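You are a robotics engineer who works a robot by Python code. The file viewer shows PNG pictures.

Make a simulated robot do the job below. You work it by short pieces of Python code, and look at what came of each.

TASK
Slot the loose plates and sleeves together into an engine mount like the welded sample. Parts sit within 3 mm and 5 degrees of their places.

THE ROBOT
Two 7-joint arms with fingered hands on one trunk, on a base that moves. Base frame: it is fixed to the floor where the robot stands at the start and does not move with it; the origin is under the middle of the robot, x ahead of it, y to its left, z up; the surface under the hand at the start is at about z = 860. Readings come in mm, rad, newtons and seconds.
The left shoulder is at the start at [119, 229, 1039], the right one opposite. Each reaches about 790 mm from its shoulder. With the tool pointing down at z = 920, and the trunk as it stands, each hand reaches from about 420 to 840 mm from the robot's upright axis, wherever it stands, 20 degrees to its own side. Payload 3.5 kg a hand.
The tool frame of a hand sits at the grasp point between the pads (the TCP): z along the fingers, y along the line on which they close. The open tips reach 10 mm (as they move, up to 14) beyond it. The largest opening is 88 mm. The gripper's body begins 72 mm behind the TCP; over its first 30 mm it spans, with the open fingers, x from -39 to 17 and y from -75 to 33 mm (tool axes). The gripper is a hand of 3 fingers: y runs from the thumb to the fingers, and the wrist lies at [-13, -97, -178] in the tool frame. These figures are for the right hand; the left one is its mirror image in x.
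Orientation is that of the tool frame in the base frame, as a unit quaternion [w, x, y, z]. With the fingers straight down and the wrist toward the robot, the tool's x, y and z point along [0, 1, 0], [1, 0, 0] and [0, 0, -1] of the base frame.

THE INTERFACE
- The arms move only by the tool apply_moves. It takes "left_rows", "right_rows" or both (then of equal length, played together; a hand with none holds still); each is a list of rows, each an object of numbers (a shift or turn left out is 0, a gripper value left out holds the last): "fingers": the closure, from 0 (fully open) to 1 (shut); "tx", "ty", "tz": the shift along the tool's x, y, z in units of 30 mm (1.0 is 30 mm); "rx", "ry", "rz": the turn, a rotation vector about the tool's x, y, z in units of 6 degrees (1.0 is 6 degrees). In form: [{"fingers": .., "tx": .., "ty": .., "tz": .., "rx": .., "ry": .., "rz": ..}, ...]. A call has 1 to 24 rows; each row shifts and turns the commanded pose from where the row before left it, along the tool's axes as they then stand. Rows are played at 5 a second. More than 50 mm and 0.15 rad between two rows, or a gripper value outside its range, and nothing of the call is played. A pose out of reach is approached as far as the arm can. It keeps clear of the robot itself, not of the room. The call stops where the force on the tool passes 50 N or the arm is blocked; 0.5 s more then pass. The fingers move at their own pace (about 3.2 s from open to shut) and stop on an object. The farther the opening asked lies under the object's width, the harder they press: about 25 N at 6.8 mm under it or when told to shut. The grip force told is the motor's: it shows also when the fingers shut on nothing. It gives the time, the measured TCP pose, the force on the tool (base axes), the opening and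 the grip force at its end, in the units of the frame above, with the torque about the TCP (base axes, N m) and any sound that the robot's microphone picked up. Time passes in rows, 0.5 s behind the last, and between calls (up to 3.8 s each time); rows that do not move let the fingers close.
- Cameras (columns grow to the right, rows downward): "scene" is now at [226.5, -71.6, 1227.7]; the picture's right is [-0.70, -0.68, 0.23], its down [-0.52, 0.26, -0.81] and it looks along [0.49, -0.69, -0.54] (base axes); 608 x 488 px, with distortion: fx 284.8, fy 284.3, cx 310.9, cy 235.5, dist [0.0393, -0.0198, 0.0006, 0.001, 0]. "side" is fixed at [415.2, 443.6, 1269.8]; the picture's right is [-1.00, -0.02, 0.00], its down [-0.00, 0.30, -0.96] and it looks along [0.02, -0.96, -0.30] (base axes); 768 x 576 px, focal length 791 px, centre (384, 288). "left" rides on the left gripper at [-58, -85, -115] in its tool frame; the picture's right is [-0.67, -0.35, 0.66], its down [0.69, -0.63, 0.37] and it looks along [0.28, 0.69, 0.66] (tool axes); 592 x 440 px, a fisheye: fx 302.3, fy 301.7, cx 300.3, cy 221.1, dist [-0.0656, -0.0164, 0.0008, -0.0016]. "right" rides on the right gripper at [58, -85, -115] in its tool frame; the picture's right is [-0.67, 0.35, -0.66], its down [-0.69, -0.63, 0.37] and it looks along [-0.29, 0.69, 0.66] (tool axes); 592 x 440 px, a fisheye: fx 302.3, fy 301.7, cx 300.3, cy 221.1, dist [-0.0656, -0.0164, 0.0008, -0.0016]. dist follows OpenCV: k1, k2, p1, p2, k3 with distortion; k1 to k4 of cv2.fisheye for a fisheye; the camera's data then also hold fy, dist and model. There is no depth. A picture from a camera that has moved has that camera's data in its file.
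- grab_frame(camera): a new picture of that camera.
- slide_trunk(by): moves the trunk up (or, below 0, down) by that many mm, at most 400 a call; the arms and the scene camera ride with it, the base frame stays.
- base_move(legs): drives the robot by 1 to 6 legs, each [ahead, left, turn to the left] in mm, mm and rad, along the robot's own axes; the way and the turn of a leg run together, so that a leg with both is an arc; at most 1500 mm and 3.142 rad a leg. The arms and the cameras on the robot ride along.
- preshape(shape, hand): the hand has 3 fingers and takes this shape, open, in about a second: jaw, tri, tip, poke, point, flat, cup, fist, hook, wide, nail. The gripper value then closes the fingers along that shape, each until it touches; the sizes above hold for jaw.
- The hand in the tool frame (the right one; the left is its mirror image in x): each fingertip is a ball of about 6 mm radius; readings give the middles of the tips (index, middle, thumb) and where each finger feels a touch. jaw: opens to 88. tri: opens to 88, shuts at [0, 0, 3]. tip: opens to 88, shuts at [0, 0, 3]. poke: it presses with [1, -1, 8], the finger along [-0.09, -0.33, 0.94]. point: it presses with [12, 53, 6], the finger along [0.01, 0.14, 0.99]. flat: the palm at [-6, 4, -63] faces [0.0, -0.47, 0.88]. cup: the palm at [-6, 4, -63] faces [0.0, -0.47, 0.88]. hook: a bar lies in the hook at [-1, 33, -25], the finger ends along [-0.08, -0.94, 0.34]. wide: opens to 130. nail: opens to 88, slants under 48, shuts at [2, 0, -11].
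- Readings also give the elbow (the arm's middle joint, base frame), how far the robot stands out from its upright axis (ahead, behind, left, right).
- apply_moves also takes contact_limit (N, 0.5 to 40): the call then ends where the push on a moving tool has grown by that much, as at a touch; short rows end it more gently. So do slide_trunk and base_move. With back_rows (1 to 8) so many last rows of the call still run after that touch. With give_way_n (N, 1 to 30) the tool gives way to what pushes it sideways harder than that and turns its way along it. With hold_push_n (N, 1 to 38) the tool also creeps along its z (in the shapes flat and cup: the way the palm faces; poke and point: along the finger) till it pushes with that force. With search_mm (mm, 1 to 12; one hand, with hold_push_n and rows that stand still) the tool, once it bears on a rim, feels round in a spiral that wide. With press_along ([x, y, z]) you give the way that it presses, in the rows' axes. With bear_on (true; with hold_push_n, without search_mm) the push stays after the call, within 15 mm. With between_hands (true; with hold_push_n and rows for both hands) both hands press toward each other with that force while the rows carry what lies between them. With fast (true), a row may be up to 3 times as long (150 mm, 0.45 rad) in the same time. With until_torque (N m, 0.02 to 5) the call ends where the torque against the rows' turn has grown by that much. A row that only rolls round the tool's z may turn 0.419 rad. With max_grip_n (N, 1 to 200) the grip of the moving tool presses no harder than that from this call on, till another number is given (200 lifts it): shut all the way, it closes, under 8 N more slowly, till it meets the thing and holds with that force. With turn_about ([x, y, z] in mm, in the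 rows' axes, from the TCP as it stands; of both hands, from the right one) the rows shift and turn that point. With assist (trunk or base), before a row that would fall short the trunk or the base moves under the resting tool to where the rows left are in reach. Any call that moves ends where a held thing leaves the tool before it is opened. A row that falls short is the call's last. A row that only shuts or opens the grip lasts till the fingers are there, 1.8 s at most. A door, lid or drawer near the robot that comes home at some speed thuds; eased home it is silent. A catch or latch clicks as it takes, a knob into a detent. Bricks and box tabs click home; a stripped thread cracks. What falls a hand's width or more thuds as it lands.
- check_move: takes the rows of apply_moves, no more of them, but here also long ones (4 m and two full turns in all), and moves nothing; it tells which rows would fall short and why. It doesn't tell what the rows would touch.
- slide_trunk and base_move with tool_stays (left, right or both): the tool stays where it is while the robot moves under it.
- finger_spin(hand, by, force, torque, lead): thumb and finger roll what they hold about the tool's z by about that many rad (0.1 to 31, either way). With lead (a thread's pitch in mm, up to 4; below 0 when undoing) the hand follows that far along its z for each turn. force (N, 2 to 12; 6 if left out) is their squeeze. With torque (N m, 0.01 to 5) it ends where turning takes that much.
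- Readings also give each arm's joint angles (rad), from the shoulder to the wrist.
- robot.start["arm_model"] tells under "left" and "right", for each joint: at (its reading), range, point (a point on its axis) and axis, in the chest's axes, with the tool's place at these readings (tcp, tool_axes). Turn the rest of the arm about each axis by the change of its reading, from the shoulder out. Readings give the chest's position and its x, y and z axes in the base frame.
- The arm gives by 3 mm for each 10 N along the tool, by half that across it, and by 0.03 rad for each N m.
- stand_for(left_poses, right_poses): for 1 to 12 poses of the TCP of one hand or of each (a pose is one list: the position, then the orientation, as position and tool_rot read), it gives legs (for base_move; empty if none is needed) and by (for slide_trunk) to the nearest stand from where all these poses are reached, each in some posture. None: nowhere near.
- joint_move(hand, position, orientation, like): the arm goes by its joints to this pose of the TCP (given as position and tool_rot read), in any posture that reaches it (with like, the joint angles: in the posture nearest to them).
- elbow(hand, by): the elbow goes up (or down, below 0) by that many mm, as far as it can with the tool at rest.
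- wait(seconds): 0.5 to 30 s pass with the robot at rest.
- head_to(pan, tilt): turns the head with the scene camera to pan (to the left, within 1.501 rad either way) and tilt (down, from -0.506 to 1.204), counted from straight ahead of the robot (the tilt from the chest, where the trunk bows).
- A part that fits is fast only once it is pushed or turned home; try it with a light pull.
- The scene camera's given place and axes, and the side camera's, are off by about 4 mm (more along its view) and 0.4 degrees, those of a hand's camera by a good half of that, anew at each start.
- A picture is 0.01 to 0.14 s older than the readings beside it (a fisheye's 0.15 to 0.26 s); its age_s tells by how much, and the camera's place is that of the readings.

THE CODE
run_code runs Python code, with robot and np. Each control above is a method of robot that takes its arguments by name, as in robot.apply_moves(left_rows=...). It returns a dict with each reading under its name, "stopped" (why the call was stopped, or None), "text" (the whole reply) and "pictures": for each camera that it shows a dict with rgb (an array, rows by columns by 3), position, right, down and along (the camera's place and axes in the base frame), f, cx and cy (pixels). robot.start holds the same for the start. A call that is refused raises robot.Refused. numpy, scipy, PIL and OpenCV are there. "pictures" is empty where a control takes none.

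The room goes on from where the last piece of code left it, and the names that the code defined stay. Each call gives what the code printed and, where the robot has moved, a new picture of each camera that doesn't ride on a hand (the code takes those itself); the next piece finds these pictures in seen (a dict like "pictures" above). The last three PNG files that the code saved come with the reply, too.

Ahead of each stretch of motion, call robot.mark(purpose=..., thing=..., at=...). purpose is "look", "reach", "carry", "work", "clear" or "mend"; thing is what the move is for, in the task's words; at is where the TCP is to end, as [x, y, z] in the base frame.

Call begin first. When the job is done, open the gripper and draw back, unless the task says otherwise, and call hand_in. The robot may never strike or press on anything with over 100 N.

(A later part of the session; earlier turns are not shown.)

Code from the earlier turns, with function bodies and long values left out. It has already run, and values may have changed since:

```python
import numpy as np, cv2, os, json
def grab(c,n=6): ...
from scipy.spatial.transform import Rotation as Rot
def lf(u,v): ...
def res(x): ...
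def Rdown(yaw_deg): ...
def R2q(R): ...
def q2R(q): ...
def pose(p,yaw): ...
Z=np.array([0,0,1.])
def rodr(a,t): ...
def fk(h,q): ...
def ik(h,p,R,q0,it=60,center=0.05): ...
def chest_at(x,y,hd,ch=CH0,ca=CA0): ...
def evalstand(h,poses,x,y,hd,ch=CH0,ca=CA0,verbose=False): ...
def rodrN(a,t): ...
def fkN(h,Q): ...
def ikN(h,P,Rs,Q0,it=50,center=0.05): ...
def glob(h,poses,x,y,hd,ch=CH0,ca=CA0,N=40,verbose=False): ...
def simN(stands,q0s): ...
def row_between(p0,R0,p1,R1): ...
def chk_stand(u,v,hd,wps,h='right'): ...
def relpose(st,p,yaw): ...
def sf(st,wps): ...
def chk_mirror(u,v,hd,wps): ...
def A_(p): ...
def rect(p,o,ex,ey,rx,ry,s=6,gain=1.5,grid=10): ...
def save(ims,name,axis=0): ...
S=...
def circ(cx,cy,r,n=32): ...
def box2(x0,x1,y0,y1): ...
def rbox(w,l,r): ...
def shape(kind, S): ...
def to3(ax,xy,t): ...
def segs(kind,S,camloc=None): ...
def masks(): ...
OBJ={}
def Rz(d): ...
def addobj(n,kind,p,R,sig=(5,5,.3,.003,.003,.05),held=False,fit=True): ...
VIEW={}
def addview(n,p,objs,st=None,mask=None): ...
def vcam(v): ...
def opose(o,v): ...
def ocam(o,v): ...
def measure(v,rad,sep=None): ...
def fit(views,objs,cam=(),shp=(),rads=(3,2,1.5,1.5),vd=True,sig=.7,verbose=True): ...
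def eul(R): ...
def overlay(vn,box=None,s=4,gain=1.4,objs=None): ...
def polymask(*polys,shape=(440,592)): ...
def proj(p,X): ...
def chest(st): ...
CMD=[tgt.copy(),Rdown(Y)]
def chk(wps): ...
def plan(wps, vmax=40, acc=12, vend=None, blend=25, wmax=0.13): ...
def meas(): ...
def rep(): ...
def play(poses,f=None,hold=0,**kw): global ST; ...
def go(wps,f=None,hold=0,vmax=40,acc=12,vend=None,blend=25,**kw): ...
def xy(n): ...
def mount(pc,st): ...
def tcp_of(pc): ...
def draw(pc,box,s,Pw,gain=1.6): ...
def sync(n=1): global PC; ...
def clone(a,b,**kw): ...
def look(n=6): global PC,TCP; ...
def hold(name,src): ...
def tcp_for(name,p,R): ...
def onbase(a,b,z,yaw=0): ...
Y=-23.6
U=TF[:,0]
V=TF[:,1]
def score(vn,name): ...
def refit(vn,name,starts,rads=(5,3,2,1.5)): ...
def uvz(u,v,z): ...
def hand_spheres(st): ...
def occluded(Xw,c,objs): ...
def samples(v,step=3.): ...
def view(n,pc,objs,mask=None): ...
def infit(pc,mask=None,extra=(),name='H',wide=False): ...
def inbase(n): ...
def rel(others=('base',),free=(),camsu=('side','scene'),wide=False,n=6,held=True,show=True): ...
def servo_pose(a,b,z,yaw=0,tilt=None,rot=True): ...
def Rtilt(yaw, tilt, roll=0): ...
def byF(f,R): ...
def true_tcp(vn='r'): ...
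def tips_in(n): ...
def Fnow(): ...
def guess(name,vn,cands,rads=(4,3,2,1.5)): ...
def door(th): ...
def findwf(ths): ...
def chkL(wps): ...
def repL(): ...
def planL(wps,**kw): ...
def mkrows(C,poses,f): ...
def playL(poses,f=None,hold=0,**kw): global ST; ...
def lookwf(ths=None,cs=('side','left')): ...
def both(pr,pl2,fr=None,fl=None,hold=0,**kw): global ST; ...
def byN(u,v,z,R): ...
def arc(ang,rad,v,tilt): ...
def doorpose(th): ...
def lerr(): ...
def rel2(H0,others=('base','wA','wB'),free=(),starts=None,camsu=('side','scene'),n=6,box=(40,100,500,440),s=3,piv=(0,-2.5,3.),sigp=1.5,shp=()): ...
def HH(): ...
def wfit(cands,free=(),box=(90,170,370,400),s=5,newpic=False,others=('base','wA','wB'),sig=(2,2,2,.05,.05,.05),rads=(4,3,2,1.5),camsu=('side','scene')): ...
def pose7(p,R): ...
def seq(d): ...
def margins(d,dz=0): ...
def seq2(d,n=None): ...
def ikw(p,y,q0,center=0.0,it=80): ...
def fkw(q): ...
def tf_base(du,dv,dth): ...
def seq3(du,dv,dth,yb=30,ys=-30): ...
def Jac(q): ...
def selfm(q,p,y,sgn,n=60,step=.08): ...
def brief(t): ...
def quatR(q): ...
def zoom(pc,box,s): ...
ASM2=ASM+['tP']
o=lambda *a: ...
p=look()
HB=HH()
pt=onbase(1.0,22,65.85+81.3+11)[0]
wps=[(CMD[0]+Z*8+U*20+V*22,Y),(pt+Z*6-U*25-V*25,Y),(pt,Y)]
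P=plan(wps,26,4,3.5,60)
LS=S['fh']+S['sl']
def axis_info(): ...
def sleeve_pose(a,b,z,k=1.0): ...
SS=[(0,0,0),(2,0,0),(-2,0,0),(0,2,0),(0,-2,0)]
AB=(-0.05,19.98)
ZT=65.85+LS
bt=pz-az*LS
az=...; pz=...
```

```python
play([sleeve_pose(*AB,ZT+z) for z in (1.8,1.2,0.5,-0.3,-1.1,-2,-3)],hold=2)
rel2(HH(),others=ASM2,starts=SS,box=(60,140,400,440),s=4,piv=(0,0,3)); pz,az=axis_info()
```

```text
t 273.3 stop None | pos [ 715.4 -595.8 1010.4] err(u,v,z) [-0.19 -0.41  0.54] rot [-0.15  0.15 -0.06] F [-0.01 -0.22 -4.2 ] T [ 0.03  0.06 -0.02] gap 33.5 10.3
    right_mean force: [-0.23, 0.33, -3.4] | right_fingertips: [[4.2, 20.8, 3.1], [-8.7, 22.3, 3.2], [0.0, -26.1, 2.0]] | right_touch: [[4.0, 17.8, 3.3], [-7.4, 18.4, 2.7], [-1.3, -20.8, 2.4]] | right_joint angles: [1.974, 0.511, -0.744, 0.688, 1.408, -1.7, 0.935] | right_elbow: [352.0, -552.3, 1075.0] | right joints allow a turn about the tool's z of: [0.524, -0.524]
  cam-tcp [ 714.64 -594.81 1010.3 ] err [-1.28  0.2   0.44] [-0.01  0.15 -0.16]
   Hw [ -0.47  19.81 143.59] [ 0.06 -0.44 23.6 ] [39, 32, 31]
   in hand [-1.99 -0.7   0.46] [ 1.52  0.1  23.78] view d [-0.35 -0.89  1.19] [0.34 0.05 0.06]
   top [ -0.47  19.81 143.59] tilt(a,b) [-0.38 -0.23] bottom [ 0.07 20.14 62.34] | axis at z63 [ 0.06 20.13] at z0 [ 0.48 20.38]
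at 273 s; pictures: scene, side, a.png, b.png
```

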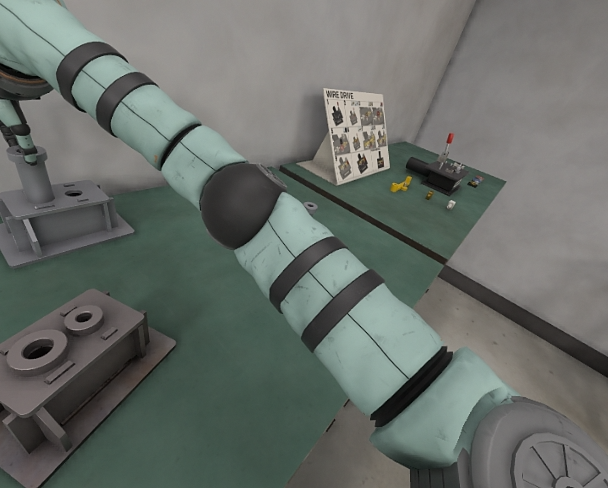

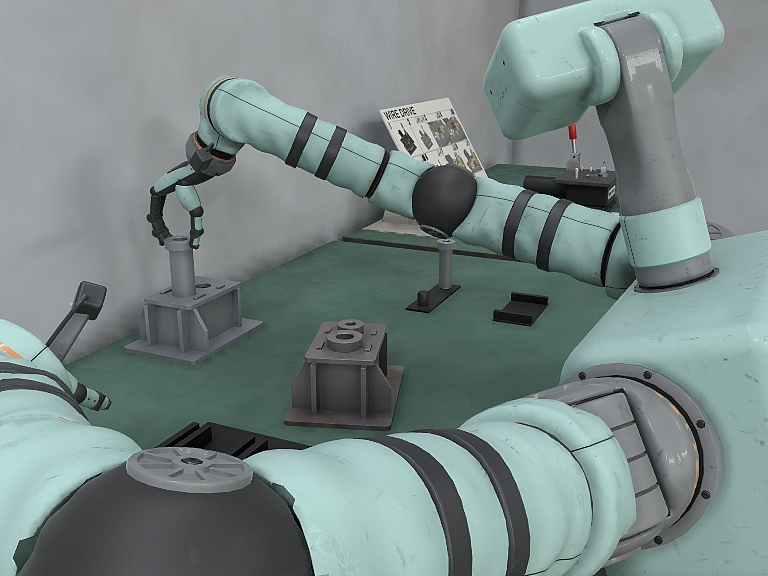

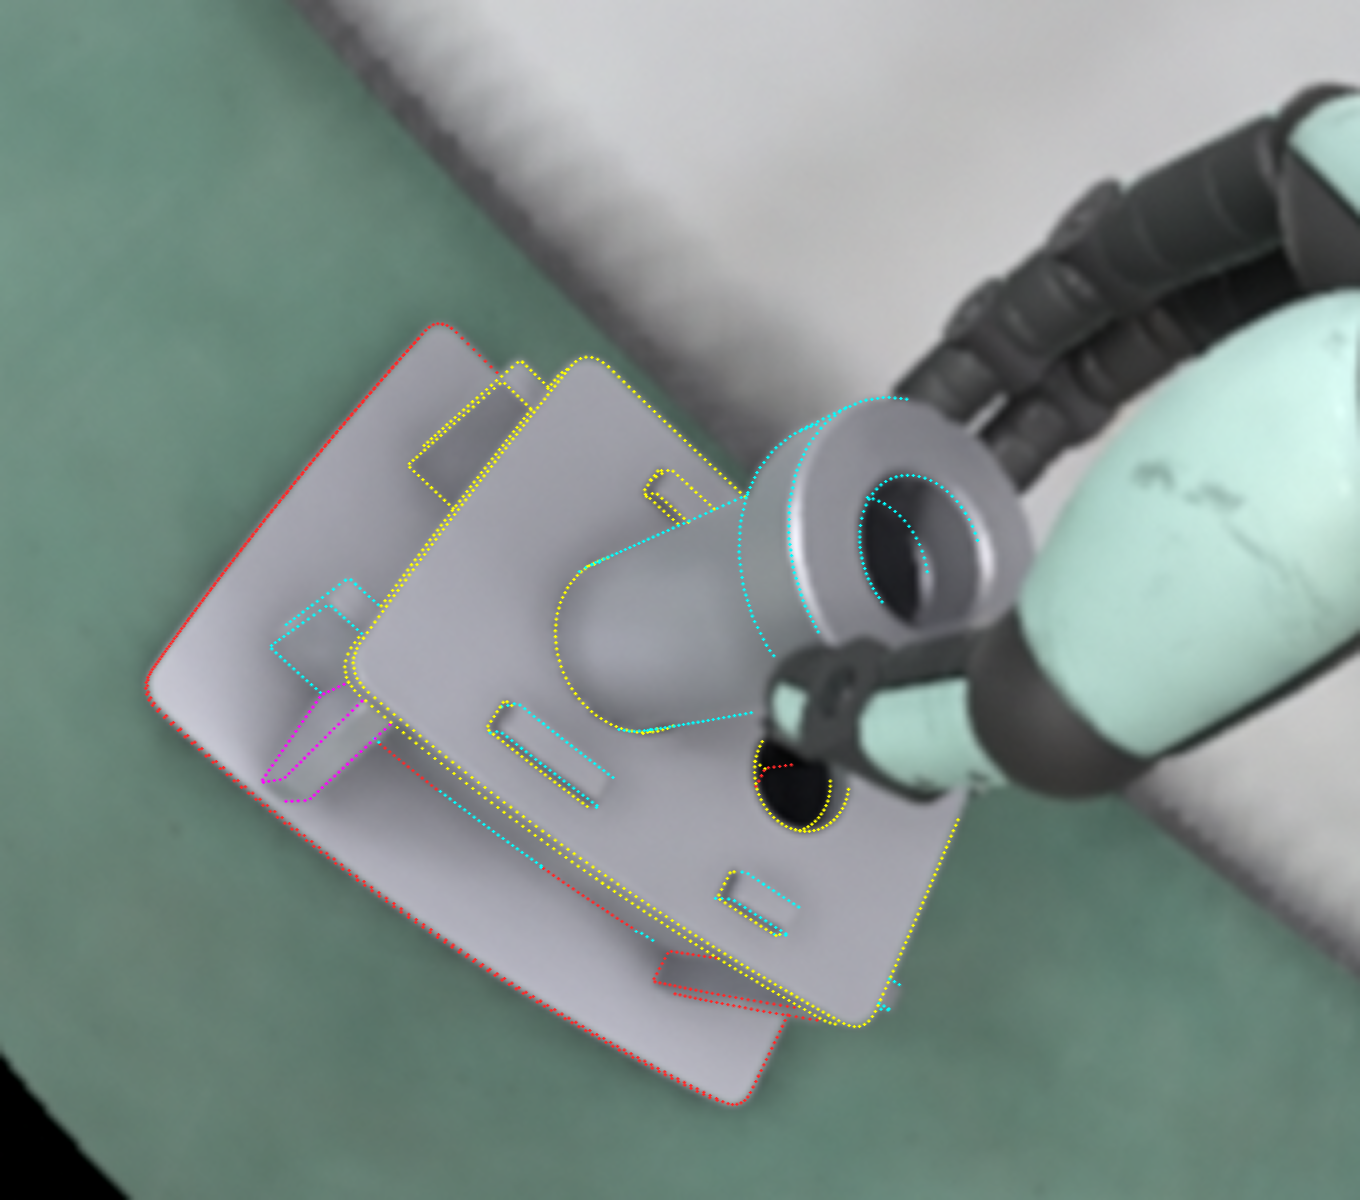

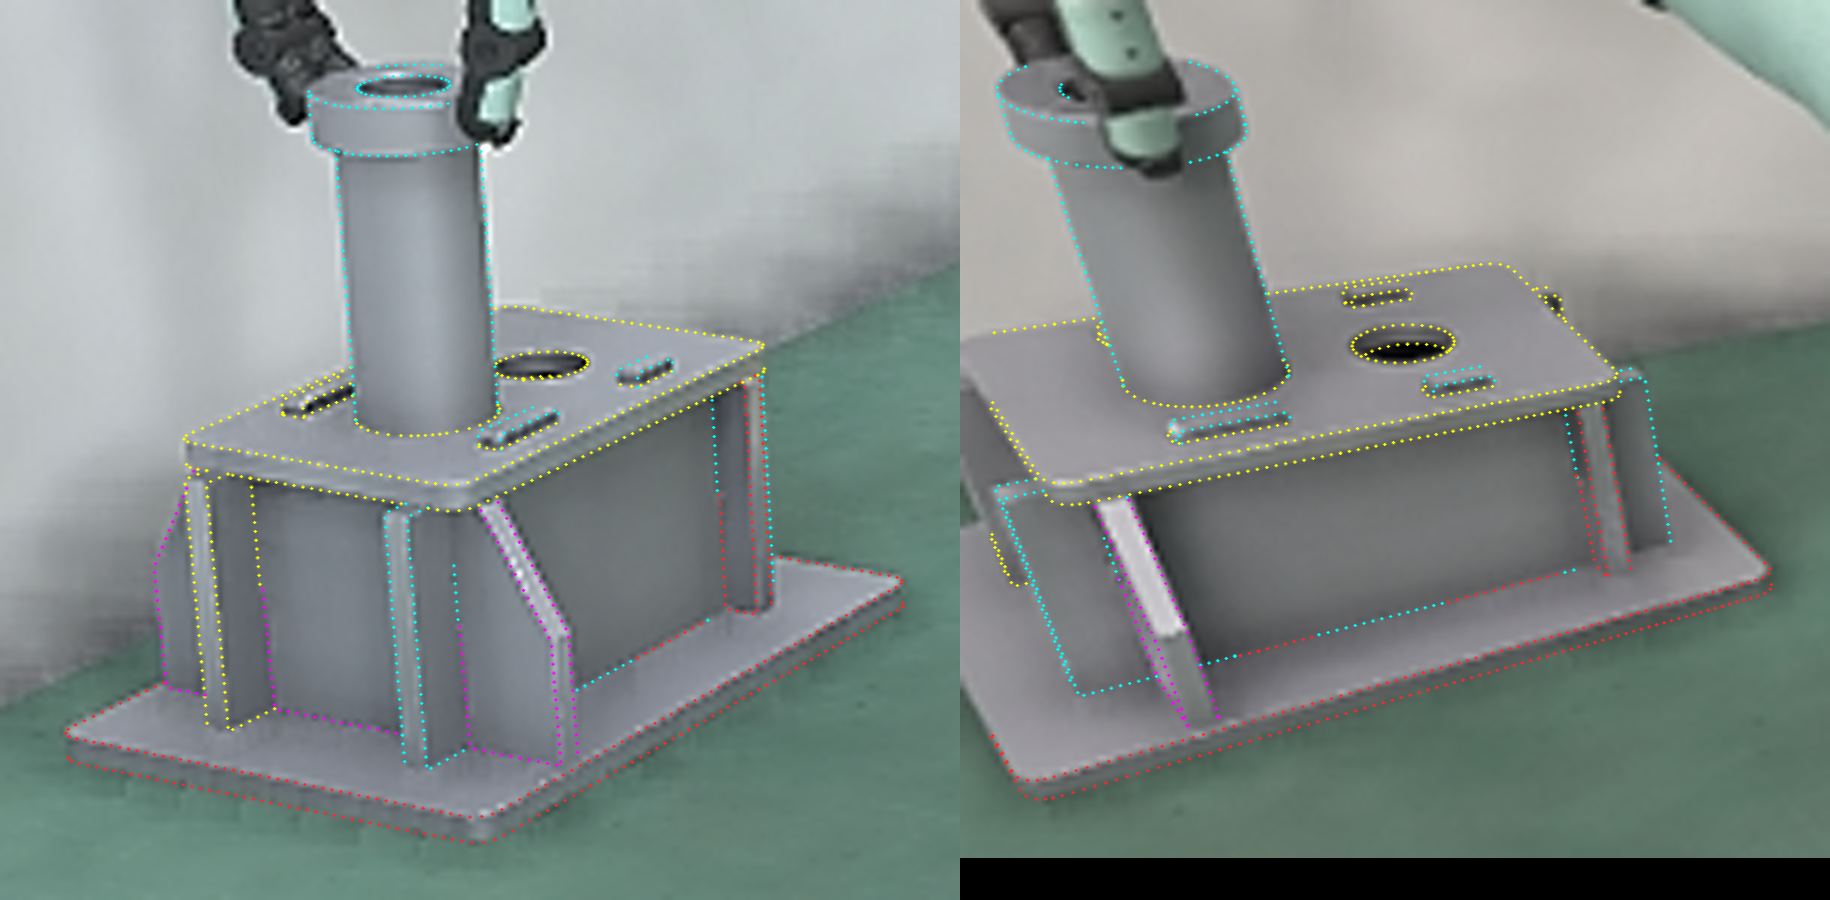

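```python
go([sleeve_pose(*AB,135,k=.7),sleeve_pose(*AB,100,k=.7)],vmax=7,acc=2.5,vend=3,hold=2,blend=4)
rel2(HH(),others=ASM2,starts=SS[:3],box=(60,140,400,440),s=4,piv=(0,0,3)); pz,az=axis_info()
```

```text
t 275.4 stop None | pos [ 716.9 -594.3  963.8] err(u,v,z) [ 0.15  1.39 -2.46] rot [ 0.01 -0.11 -0.06] F [-0.86 -0.27 -2.8 ] T [0.02 0.01 0.  ] gap 33.5 10.0
    right_mean force: [-0.36, -0.14, -4.09] | right_fingertips: [[4.2, 20.8, 3.1], [-8.7, 22.3, 3.2], [0.0, -26.1, 2.0]] | right_touch: [[4.4, 18.6, 2.9], [-8.4, 17.8, 3.7], [-1.1, -21.5, 3.1]] | right_joint angles: [1.864, 0.534, -0.756, 0.815, 1.368, -1.66, 0.99] | right_elbow: [346.3, -563.9, 1044.9] | right joints allow a turn about the tool's z of: [0.698, -0.698]
  cam-tcp [ 716.37 -593.72  964.88] err [-0.56  1.71 -1.38] [ 0.08 -0.18 -0.19]
   Hw [-0.39 21.52 99.29] [-0.84  0.26 23.63] [32, 27, 15]
   in hand [-1.99 -1.73 -0.67] [ 0.72  0.82 23.86] view d [-0.13 -0.49  0.01] [ 0.25 -0.06  0.  ]
   top [-0.39 21.52 99.29] tilt(a,b) [-0.1   0.87] bottom [-0.24 20.29 18.04] | axis at z63 [-0.32 20.97] at z0 [-0.21 20.01]
at 275 s; pictures: scene, side, a.png, b.png
```

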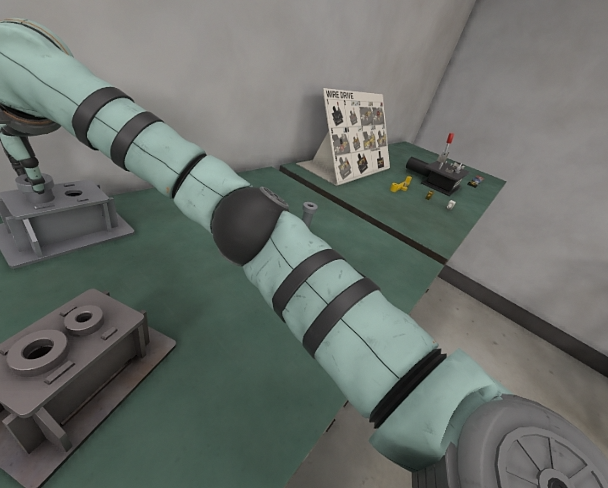

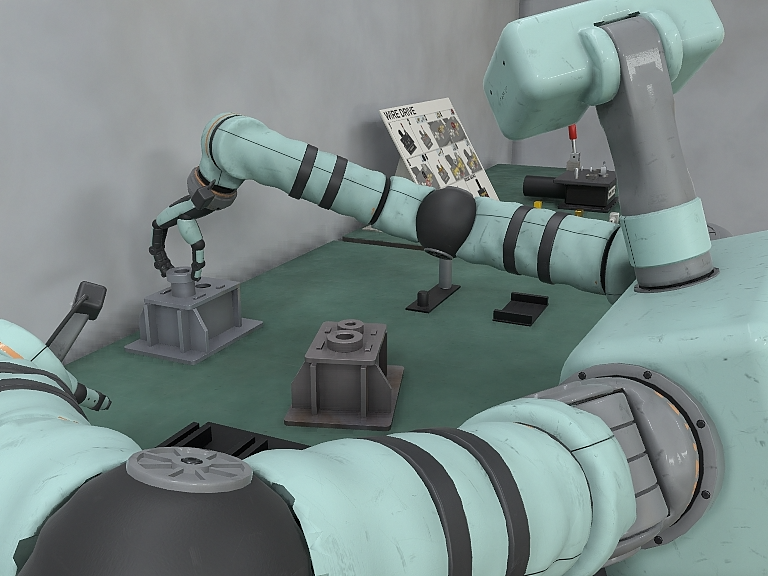

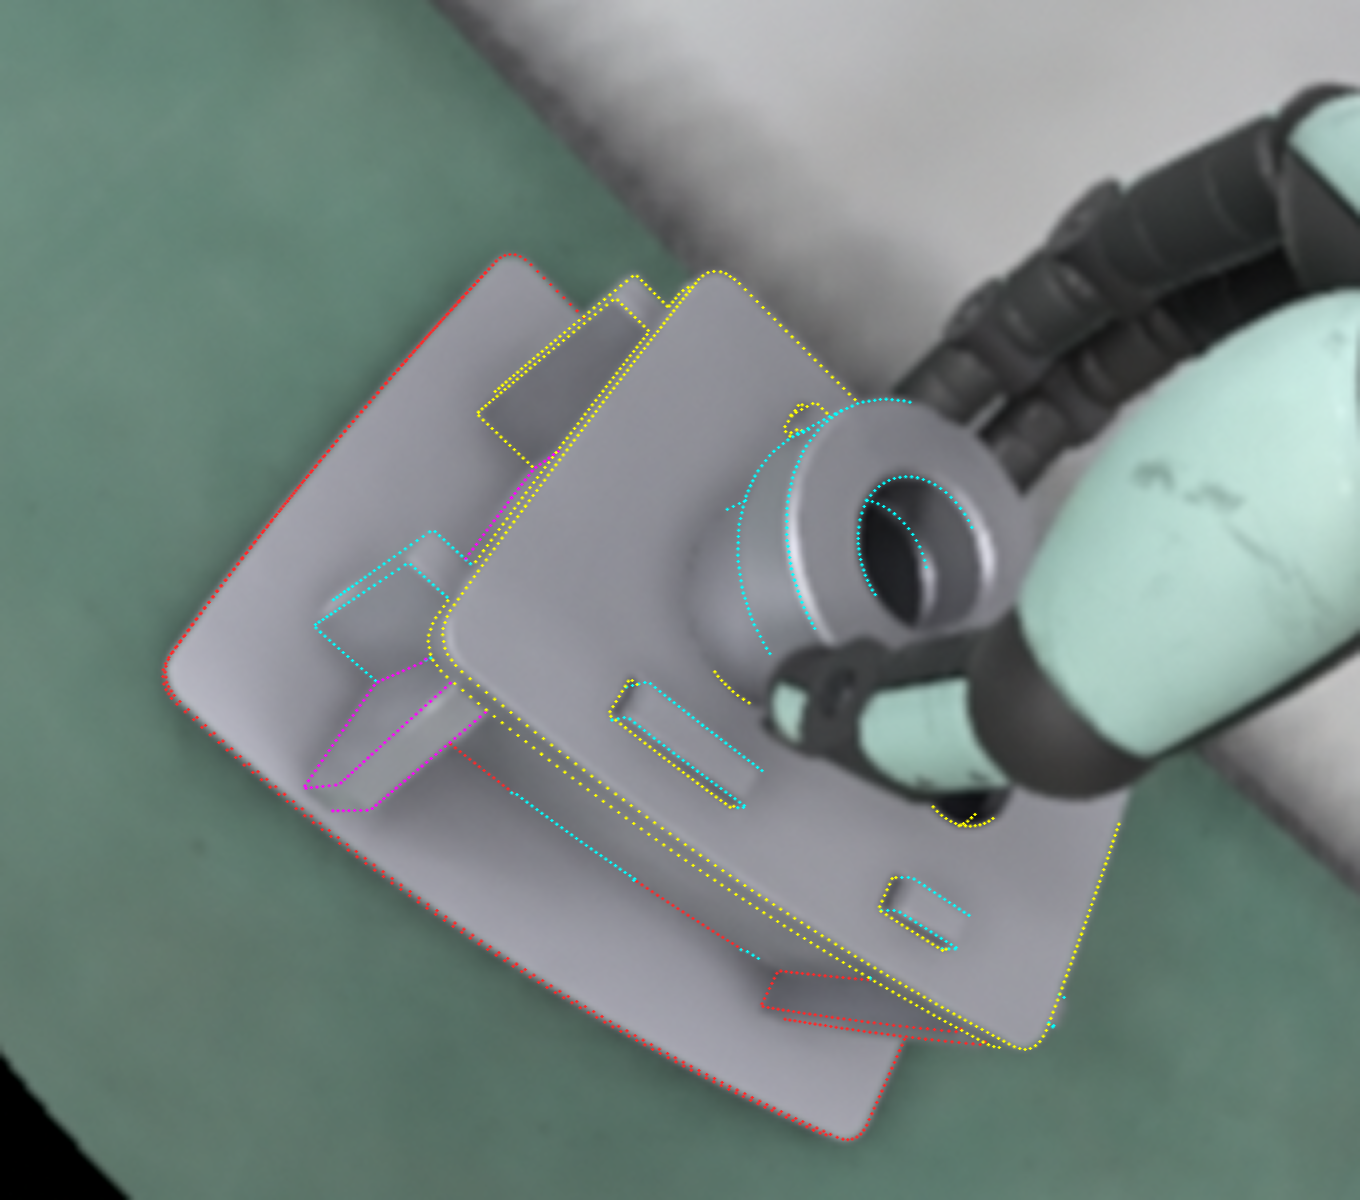

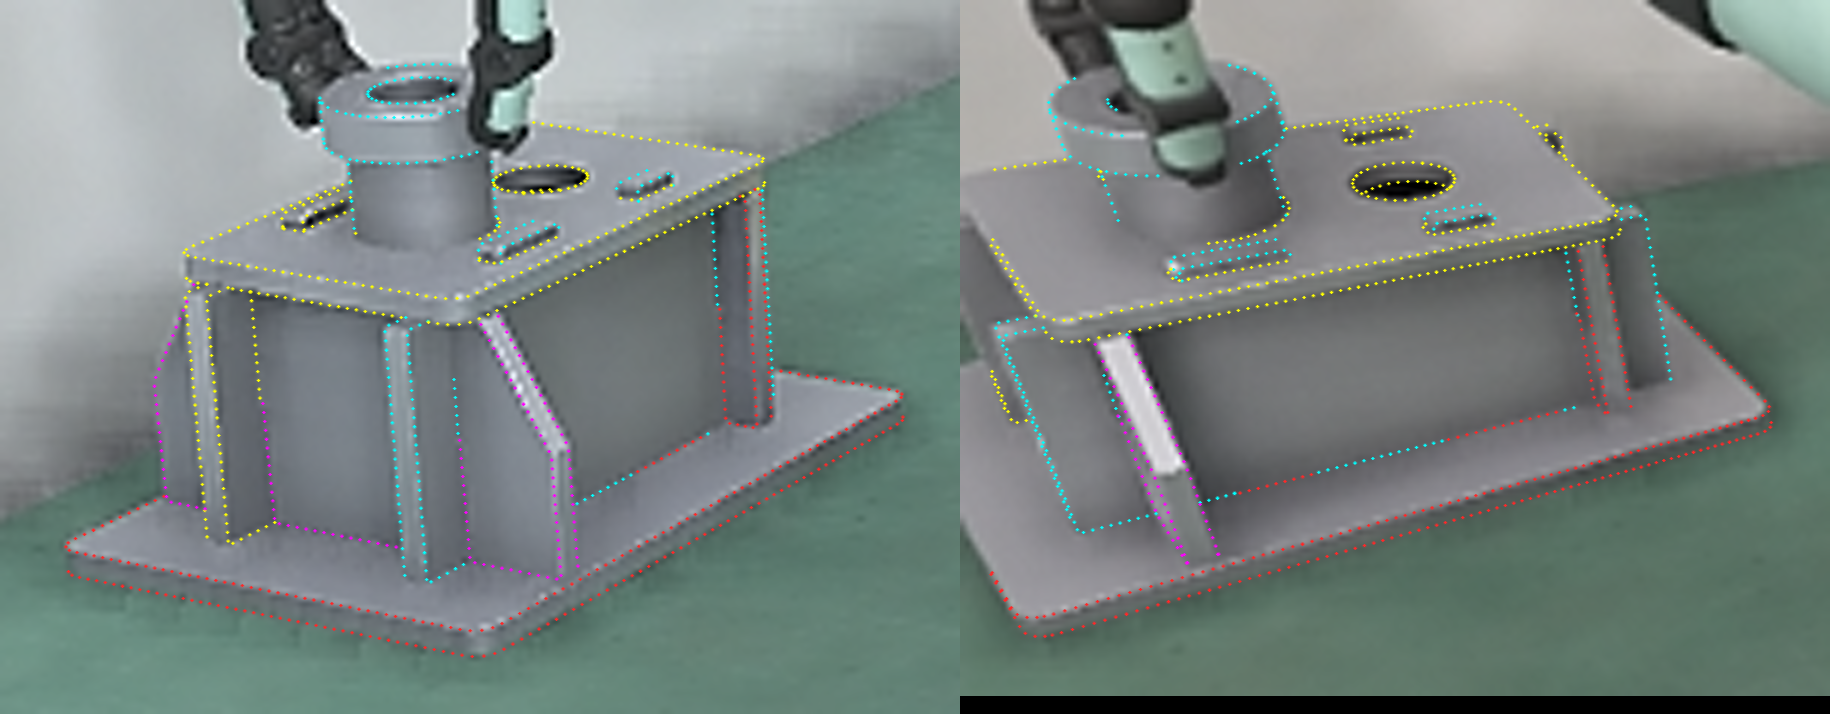

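```python
play([sleeve_pose(AB[0],AB[1]+.15,z,k=.4) for z in (97.5,94.5,91,88,85.5,84)],hold=2)
rel2(HH(),others=ASM2,starts=SS[:3],box=(60,140,400,440),s=4,piv=(0,0,3)); pz,az=axis_info()
if np.hypot(pz[0]-AB[0],pz[1]-AB[1])<1.0:
    play([sleeve_pose(*AB,z,k=.3) for z in (83,82,81.2,80.4,79.7,79)],hold=2)
    rel2(HH(),others=ASM2,starts=SS[:3],box=(60,140,400,440),s=4,piv=(0,0,3)); pz,az=axis_info()
```

```text
t 277.1 stop None | pos [ 716.4 -597.5  950.2] err(u,v,z) [ 0.64 -0.35 -0.78] rot [-0.31 -0.31 -0.06] F [-0.6   0.61 -2.5 ] T [0.06 0.07 0.01] gap 33.5 10.0
    right_mean force: [0.02, 0.65, -3.09] | right_fingertips: [[4.2, 20.8, 3.1], [-8.7, 22.3, 3.2], [-0.1, -25.7, 3.4]] | right_touch: [[3.7, 18.1, 2.8], [-7.9, 18.1, 2.8], [-1.5, -21.3, 3.4]] | right_joint angles: [1.831, 0.541, -0.759, 0.84, 1.351, -1.637, 0.991] | right_elbow: [343.3, -571.4, 1033.2] | right joints allow a turn about the tool's z of: [0.698, -0.698]
  cam-tcp [ 716.41 -597.    950.82] err [ 0.44  0.11 -0.16] [-0.21 -0.22 -0.06]
   Hw [-0.3  19.42 84.33] [ 5.95 -0.91 23.82] [35, 3, 11]
   in hand [-1.08 -3.01  0.18] [ 7.47 -0.32 23.88] view d [-2.67 -0.03 -0.69] [ 0.19 -0.37 -0.06]
   top [-0.3  19.42 84.33] tilt(a,b) [ 1.57 -5.8 ] bottom [-2.53 27.65  3.52] | axis at z63 [-0.89 21.59] at z0 [-2.63 28.01]
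t 278.8 stop None | pos [ 716.3 -597.3  946.1] err(u,v,z) [ 0.21 -0.77  0.46] rot [ 0.2  -0.27 -0.16] F [-0.94  1.66  0.3 ] T [ 0.03 -0.01  0.04] gap 33.7 9.9
    right_mean force: [-0.2, 1.6, 0.22] | right_fingertips: [[4.2, 20.8, 3.1], [-8.6, 21.0, 3.1], [-0.1, -25.7, 3.4]] | right_touch: [[3.4, 17.9, 3.2], [-7.7, 17.9, 3.5], [-1.3, -23.5, 2.5]] | right_joint angles: [1.824, 0.541, -0.77, 0.857, 1.333, -1.637, 0.998] | right_elbow: [345.0, -570.4, 1030.6] | right joints allow a turn about the tool's z of: [0.698, -0.698]
  cam-tcp [ 716.37 -597.56  946.8 ] err [ 0.38 -0.98  1.16] [ 0.26 -0.16 -0.17]
   Hw [-0.39 19.33 80.99] [ 4.47 -2.32 23.65] [36, 5, 14]
   in hand [-0.67 -3.27 -0.52] [ 7.3  -1.86 23.73] view d [-2.41 -0.29 -1.54] [ 0.13 -0.29  0.01]
   top [-0.39 19.33 80.99] tilt(a,b) [-0.32 -5.02] bottom [ 0.07 26.45  0.04] | axis at z63 [-0.28 20.92] at z0 [ 0.07 26.45]
at 279 s; pictures: scene, side, a.png, b.png
```

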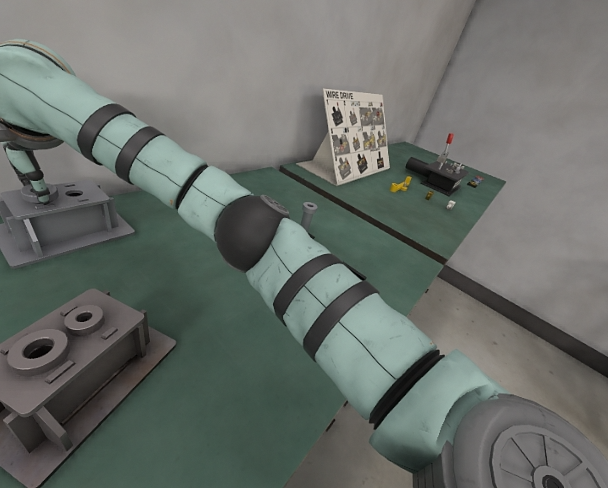

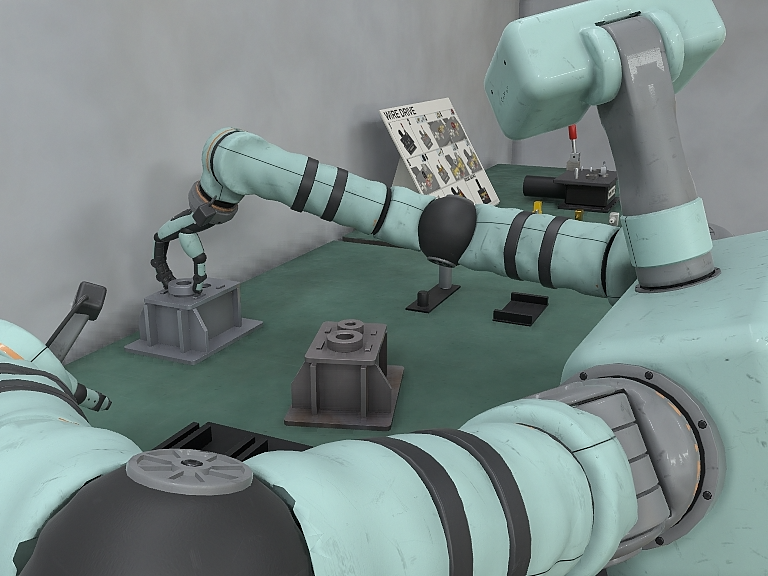

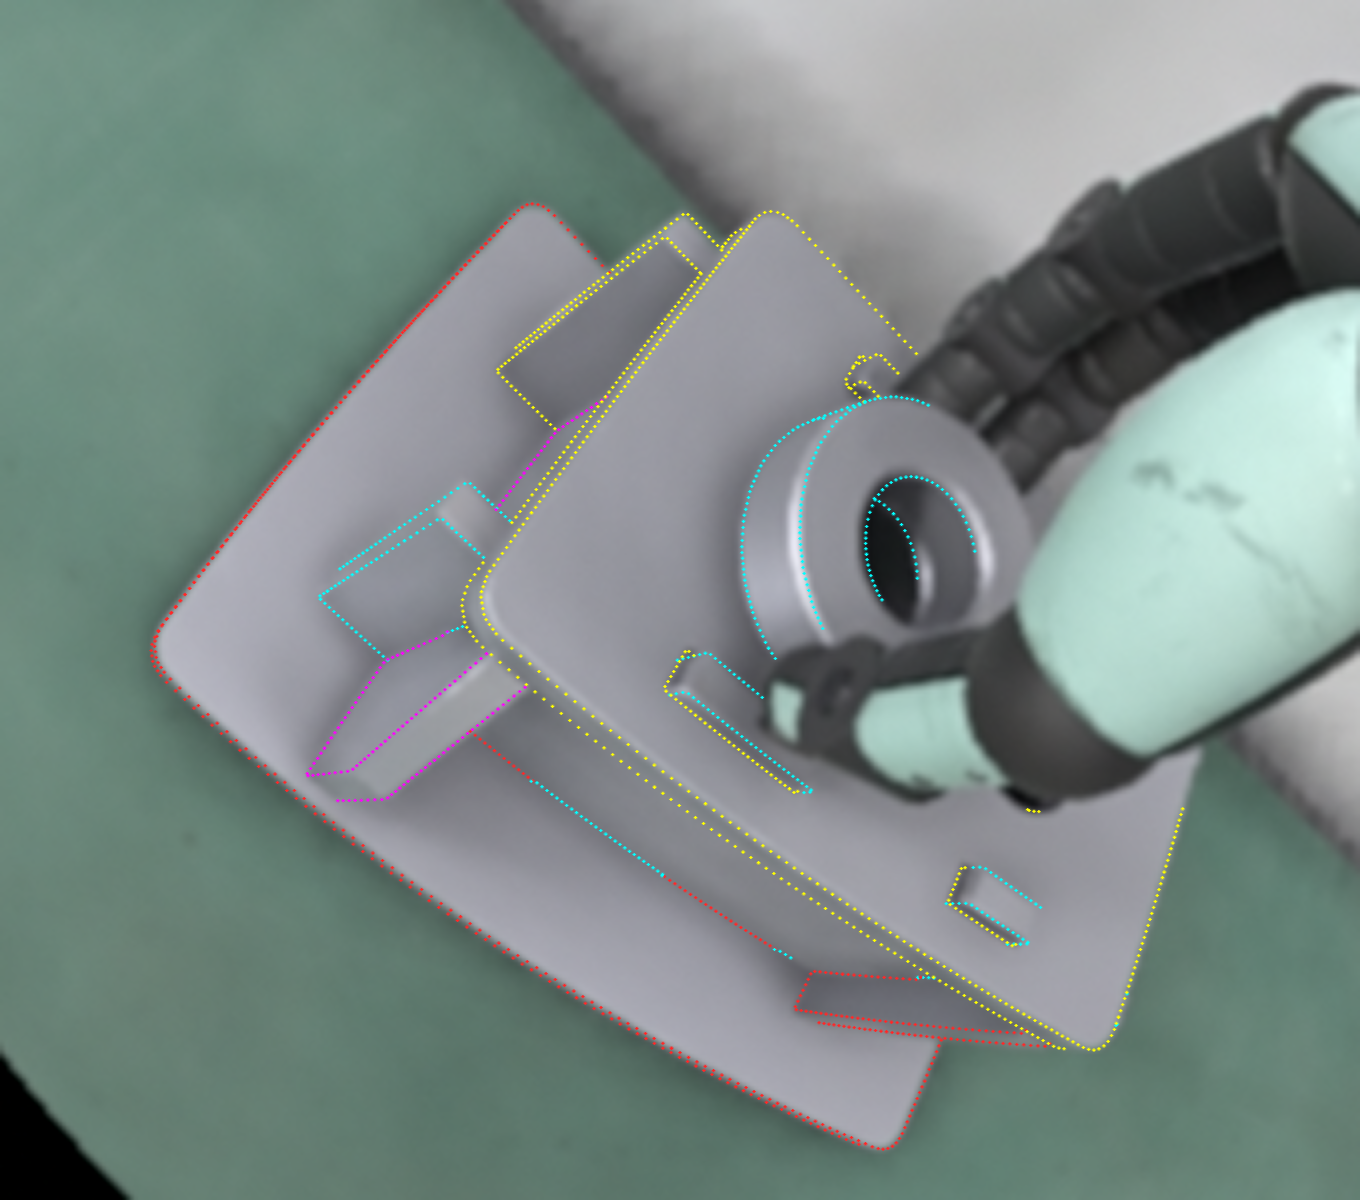

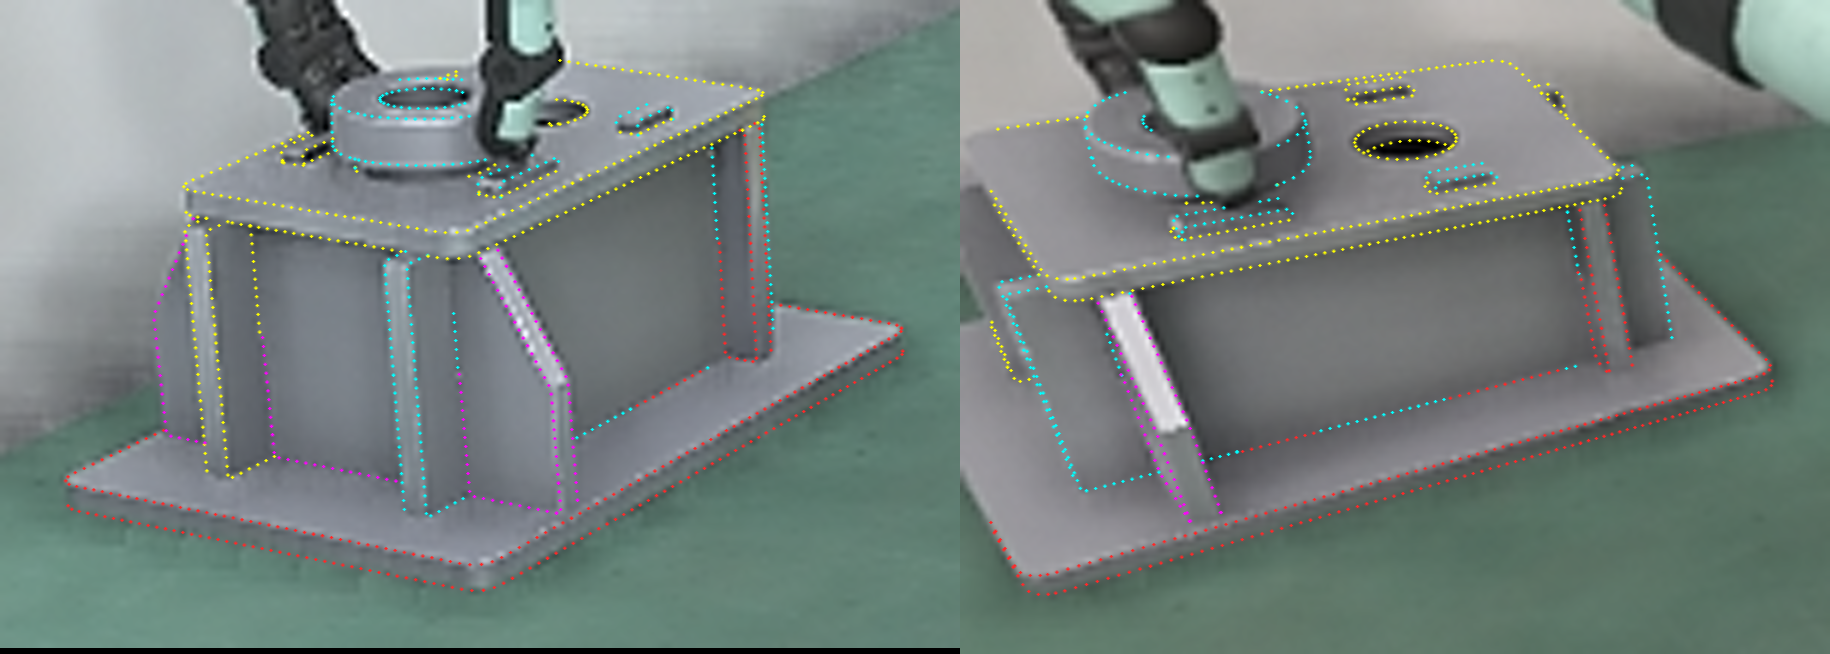

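```python
vs=['r','side','scene']
OBJ['Hw']['fit']=False
for v in vs: VIEW[v]['d']=np.zeros(6)
fit(vs,[],rads=(4,3,2,1.5),verbose=False)
def set_sl(a,b,z,ta,tb,sig):
    Rb=OBJ['base']['R']; Rr=Rot.from_rotvec(Rb@np.radians([-tb,ta,0])).as_matrix()
    addobj('Hw',OBJ['H']['kind'],onbase(a,b,z)[0],Rr,sig)
for tb in (-5,-3,-1.5,0,1.5,3):
    row=[]
    for ta in (-1.5,0,1.5):
        set_sl(0,20,81,ta,tb,(1,1,1,1e-4,1e-4,1e-4)); fit(vs,['Hw'],rads=(3,2,1.5),vd=False,verbose=False)
        row.append((np.round(inbase('Hw')[0],1).tolist(),[round(score(v,'Hw')) for v in vs]))
    print(tb,row)
print('hand tilt now',np.degrees(OBJ['base']['R'].T@-CMD[1][:,2]))
set_sl(0,20,81,0,1.5,(1,1,1,.02,.02,1e-4)); fit(vs,['Hw'],rads=(3,2,1.5),vd=False,verbose=False); axis_info()
save(overlay('r',(210,210,350,340),9),'a.png'); save([overlay('side',(155,268,215,305),14),overlay('scene',(15,180,70,215),14)],'b.png',1)
```

```text
-5 [([-0.3, 19.2, 80.7], [32, 8, 11]), ([-0.4, 19.4, 81.0], [36, 4, 15]), ([-0.3, 19.6, 81.0], [31, 4, 15])]
-3 [([-0.3, 19.6, 80.8], [27, 9, 11]), ([-0.2, 19.6, 80.9], [27, 9, 12]), ([-0.1, 19.6, 81.0], [29, 5, 14])]
-1.5 [([-0.2, 19.7, 80.8], [33, 12, 12]), ([-0.3, 19.8, 81.0], [30, 11, 10]), ([-0.1, 19.7, 80.9], [29, 9, 10])]
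0 [([-0.4, 19.6, 81.1], [44, 18, 14]), ([-0.3, 19.7, 81.0], [36, 15, 12]), ([-0.2, 19.7, 81.1], [33, 12, 10])]
1.5 [([-0.4, 19.6, 81.3], [48, 21, 14]), ([-0.3, 19.7, 81.2], [41, 20, 12]), ([-0.3, 19.7, 81.2], [37, 17, 10])]
3 [([-0.3, 19.6, 81.4], [43, 19, 14]), ([-0.4, 19.6, 81.4], [40, 20, 12]), ([-0.4, 19.7, 81.4], [38, 18, 10])]
hand tilt now [-1.4   2.67 57.22]
   top [-0.39 19.58 81.28] tilt(a,b) [-1.21  1.5 ] bottom [ 1.32 17.45  0.06] | axis at z63 [-0.  19.1] at z0 [ 1.32 17.45]
at 279 s; pictures: a.png, b.png
```

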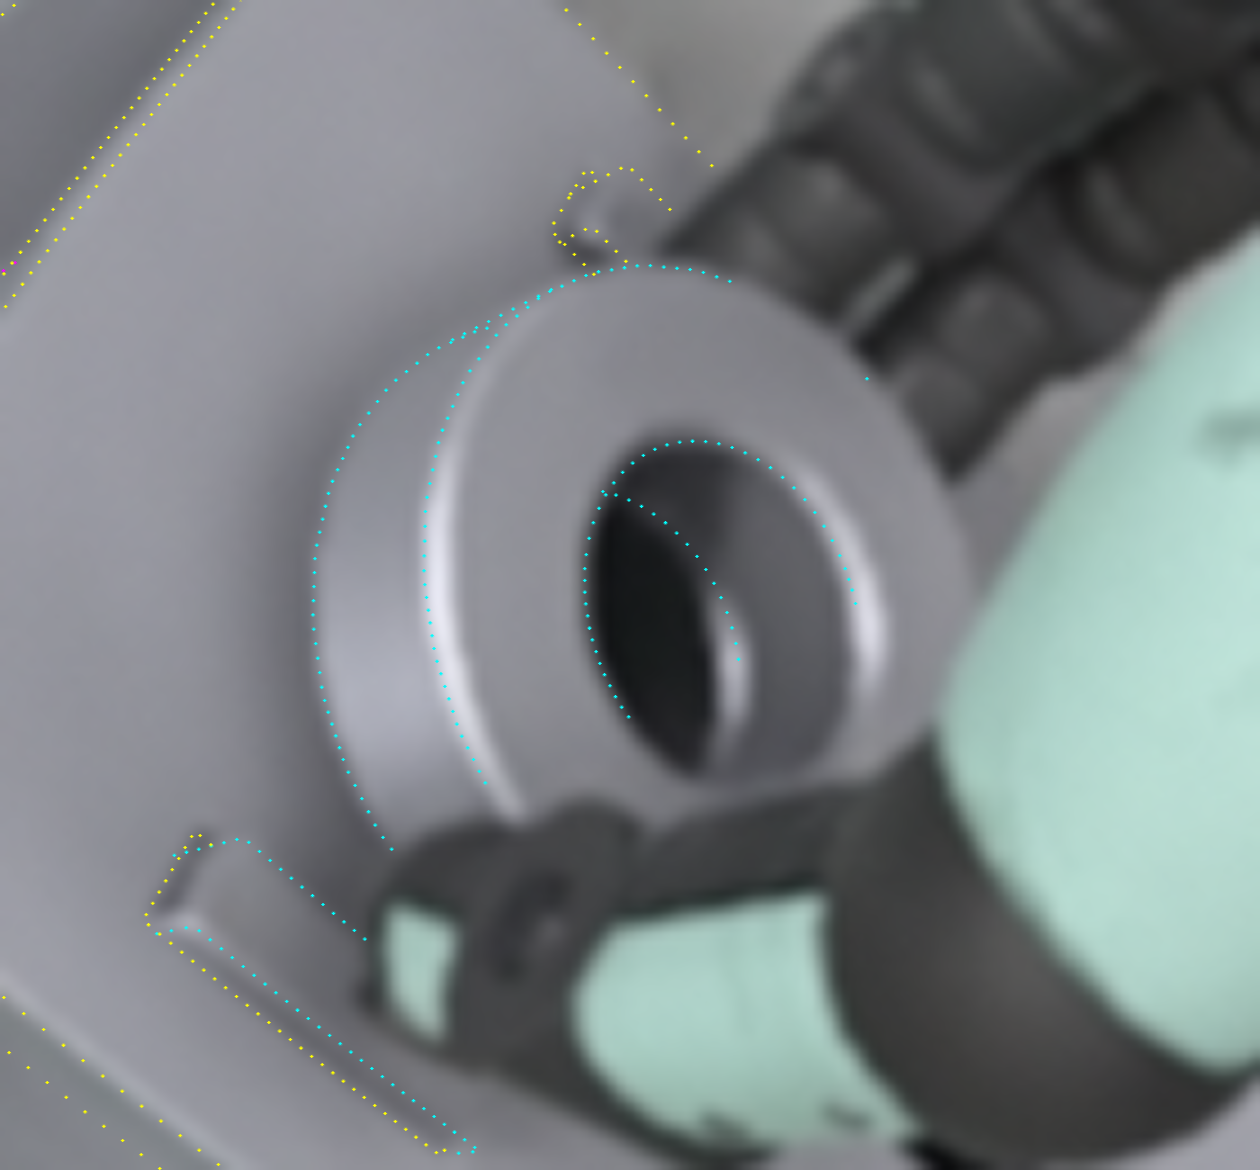

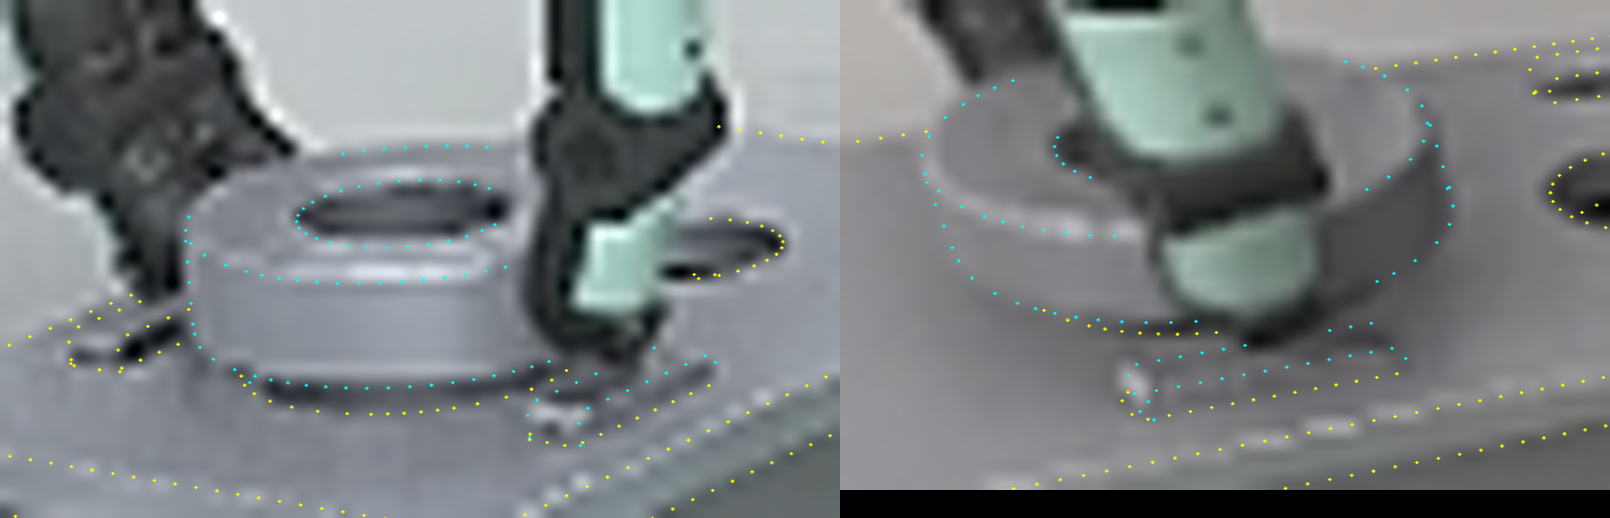

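```python
def lean(R,ta,tb): return Rot.from_rotvec(OBJ['base']['R']@np.radians([-tb,ta,0])).as_matrix()@R
c,Rc=CMD[0].copy(),CMD[1].copy(); sh=U*0.15+V*0.55
robot.mark(purpose='work',thing='big sleeve',at=[float(x) for x in c+sh-Z*2])
ps=[(c+Z*1.6+sh*.3,lean(Rc,.3,-.45)),(c+Z*2.4+sh*.7,lean(Rc,.65,-1.0))]+[(c+Z*z+sh,lean(Rc,.9,-1.4)) for z in (2.4,2.0,1.3,0.6,-0.1)]
play(ps,hold=2)
def slook(a,b,zs,others,ta=0,tb=0):
    p=look(6); set_sl(a,b,zs[0],ta,tb,(1,1,1,.01,.01,1e-4)); ob=list(others)+['Hw']
    view('r',p,ob); VIEW['r']['sig']=np.r_[1.5,1.5,1.5,.006,.006,.006]
    for cc in ('side','scene'): view(cc,grab(cc,6),ob); VIEW[cc]['sig']=np.r_[.5,.5,.5,.002,.002,.002]*(.6 if cc=='side' else 1.5)
    OBJ['Hw']['fit']=False; fit(vs,[],rads=(4,3,2,1.5),verbose=False); best=None
    for z in zs:
        set_sl(a,b,z,ta,tb,(1,1,2,1e-4,1e-4,1e-4)); fit(vs,['Hw'],rads=(3,2,1.5),vd=False,verbose=False); sc=sum(score(v,'Hw') for v in vs)
        if best is None or sc>best[0]: best=(sc,inbase('Hw')[0])
    set_sl(*best[1],ta,tb,(1,1,1,.02,.02,1e-4)); fit(vs,['Hw'],rads=(2,1.5,1.5),vd=False,verbose=False); print([round(score(v,'Hw')) for v in vs],'hand tilt',np.degrees(OBJ['base']['R'].T@-CMD[1][:,2])[:2])
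    save(overlay('r',(170,180,370,380),6),'a.png'); save([overlay('side',(140,255,250,320),8),overlay('scene',(5,165,115,230),8)],'b.png',1)
    return axis_info()
pz,az=slook(*AB,(79,81),ASM2)
```

```text
t 280.7 stop None | pos [ 717.  -597.2  945. ] err(u,v,z) [ 0.66 -0.95 -0.54] rot [-0.13  0.05 -0.23] F [-0.08  0.18 -2.9 ] T [ 0.03 -0.01  0.  ] gap 33.7 10.5
    right_mean force: [0.13, -0.34, -3.19] | right_fingertips: [[4.2, 20.8, 3.1], [-8.6, 21.0, 3.1], [-0.1, -25.7, 3.4]] | right_touch: [[5.0, 17.2, 3.0], [-7.6, 17.6, 3.1], [-0.3, -22.7, 3.1]] | right_joint angles: [1.833, 0.532, -0.759, 0.824, 1.351, -1.641, 0.984] | right_elbow: [347.6, -565.1, 1032.6] | right joints allow a turn about the tool's z of: [0.698, -0.698]
  cam-tcp [ 717.14 -596.6   945.57] err [ 0.55 -0.35  0.03] [-0.08 -0.01 -0.11]
[42, 20, 16] hand tilt [-0.5   1.27]
   top [ 0.19 19.68 80.05] tilt(a,b) [-0.68  0.59] bottom [ 1.15 18.84 -1.2 ] | axis at z63 [ 0.39 19.5 ] at z0 [ 1.14 18.85]
at 281 s; pictures: scene, side, a.png, b.png
```

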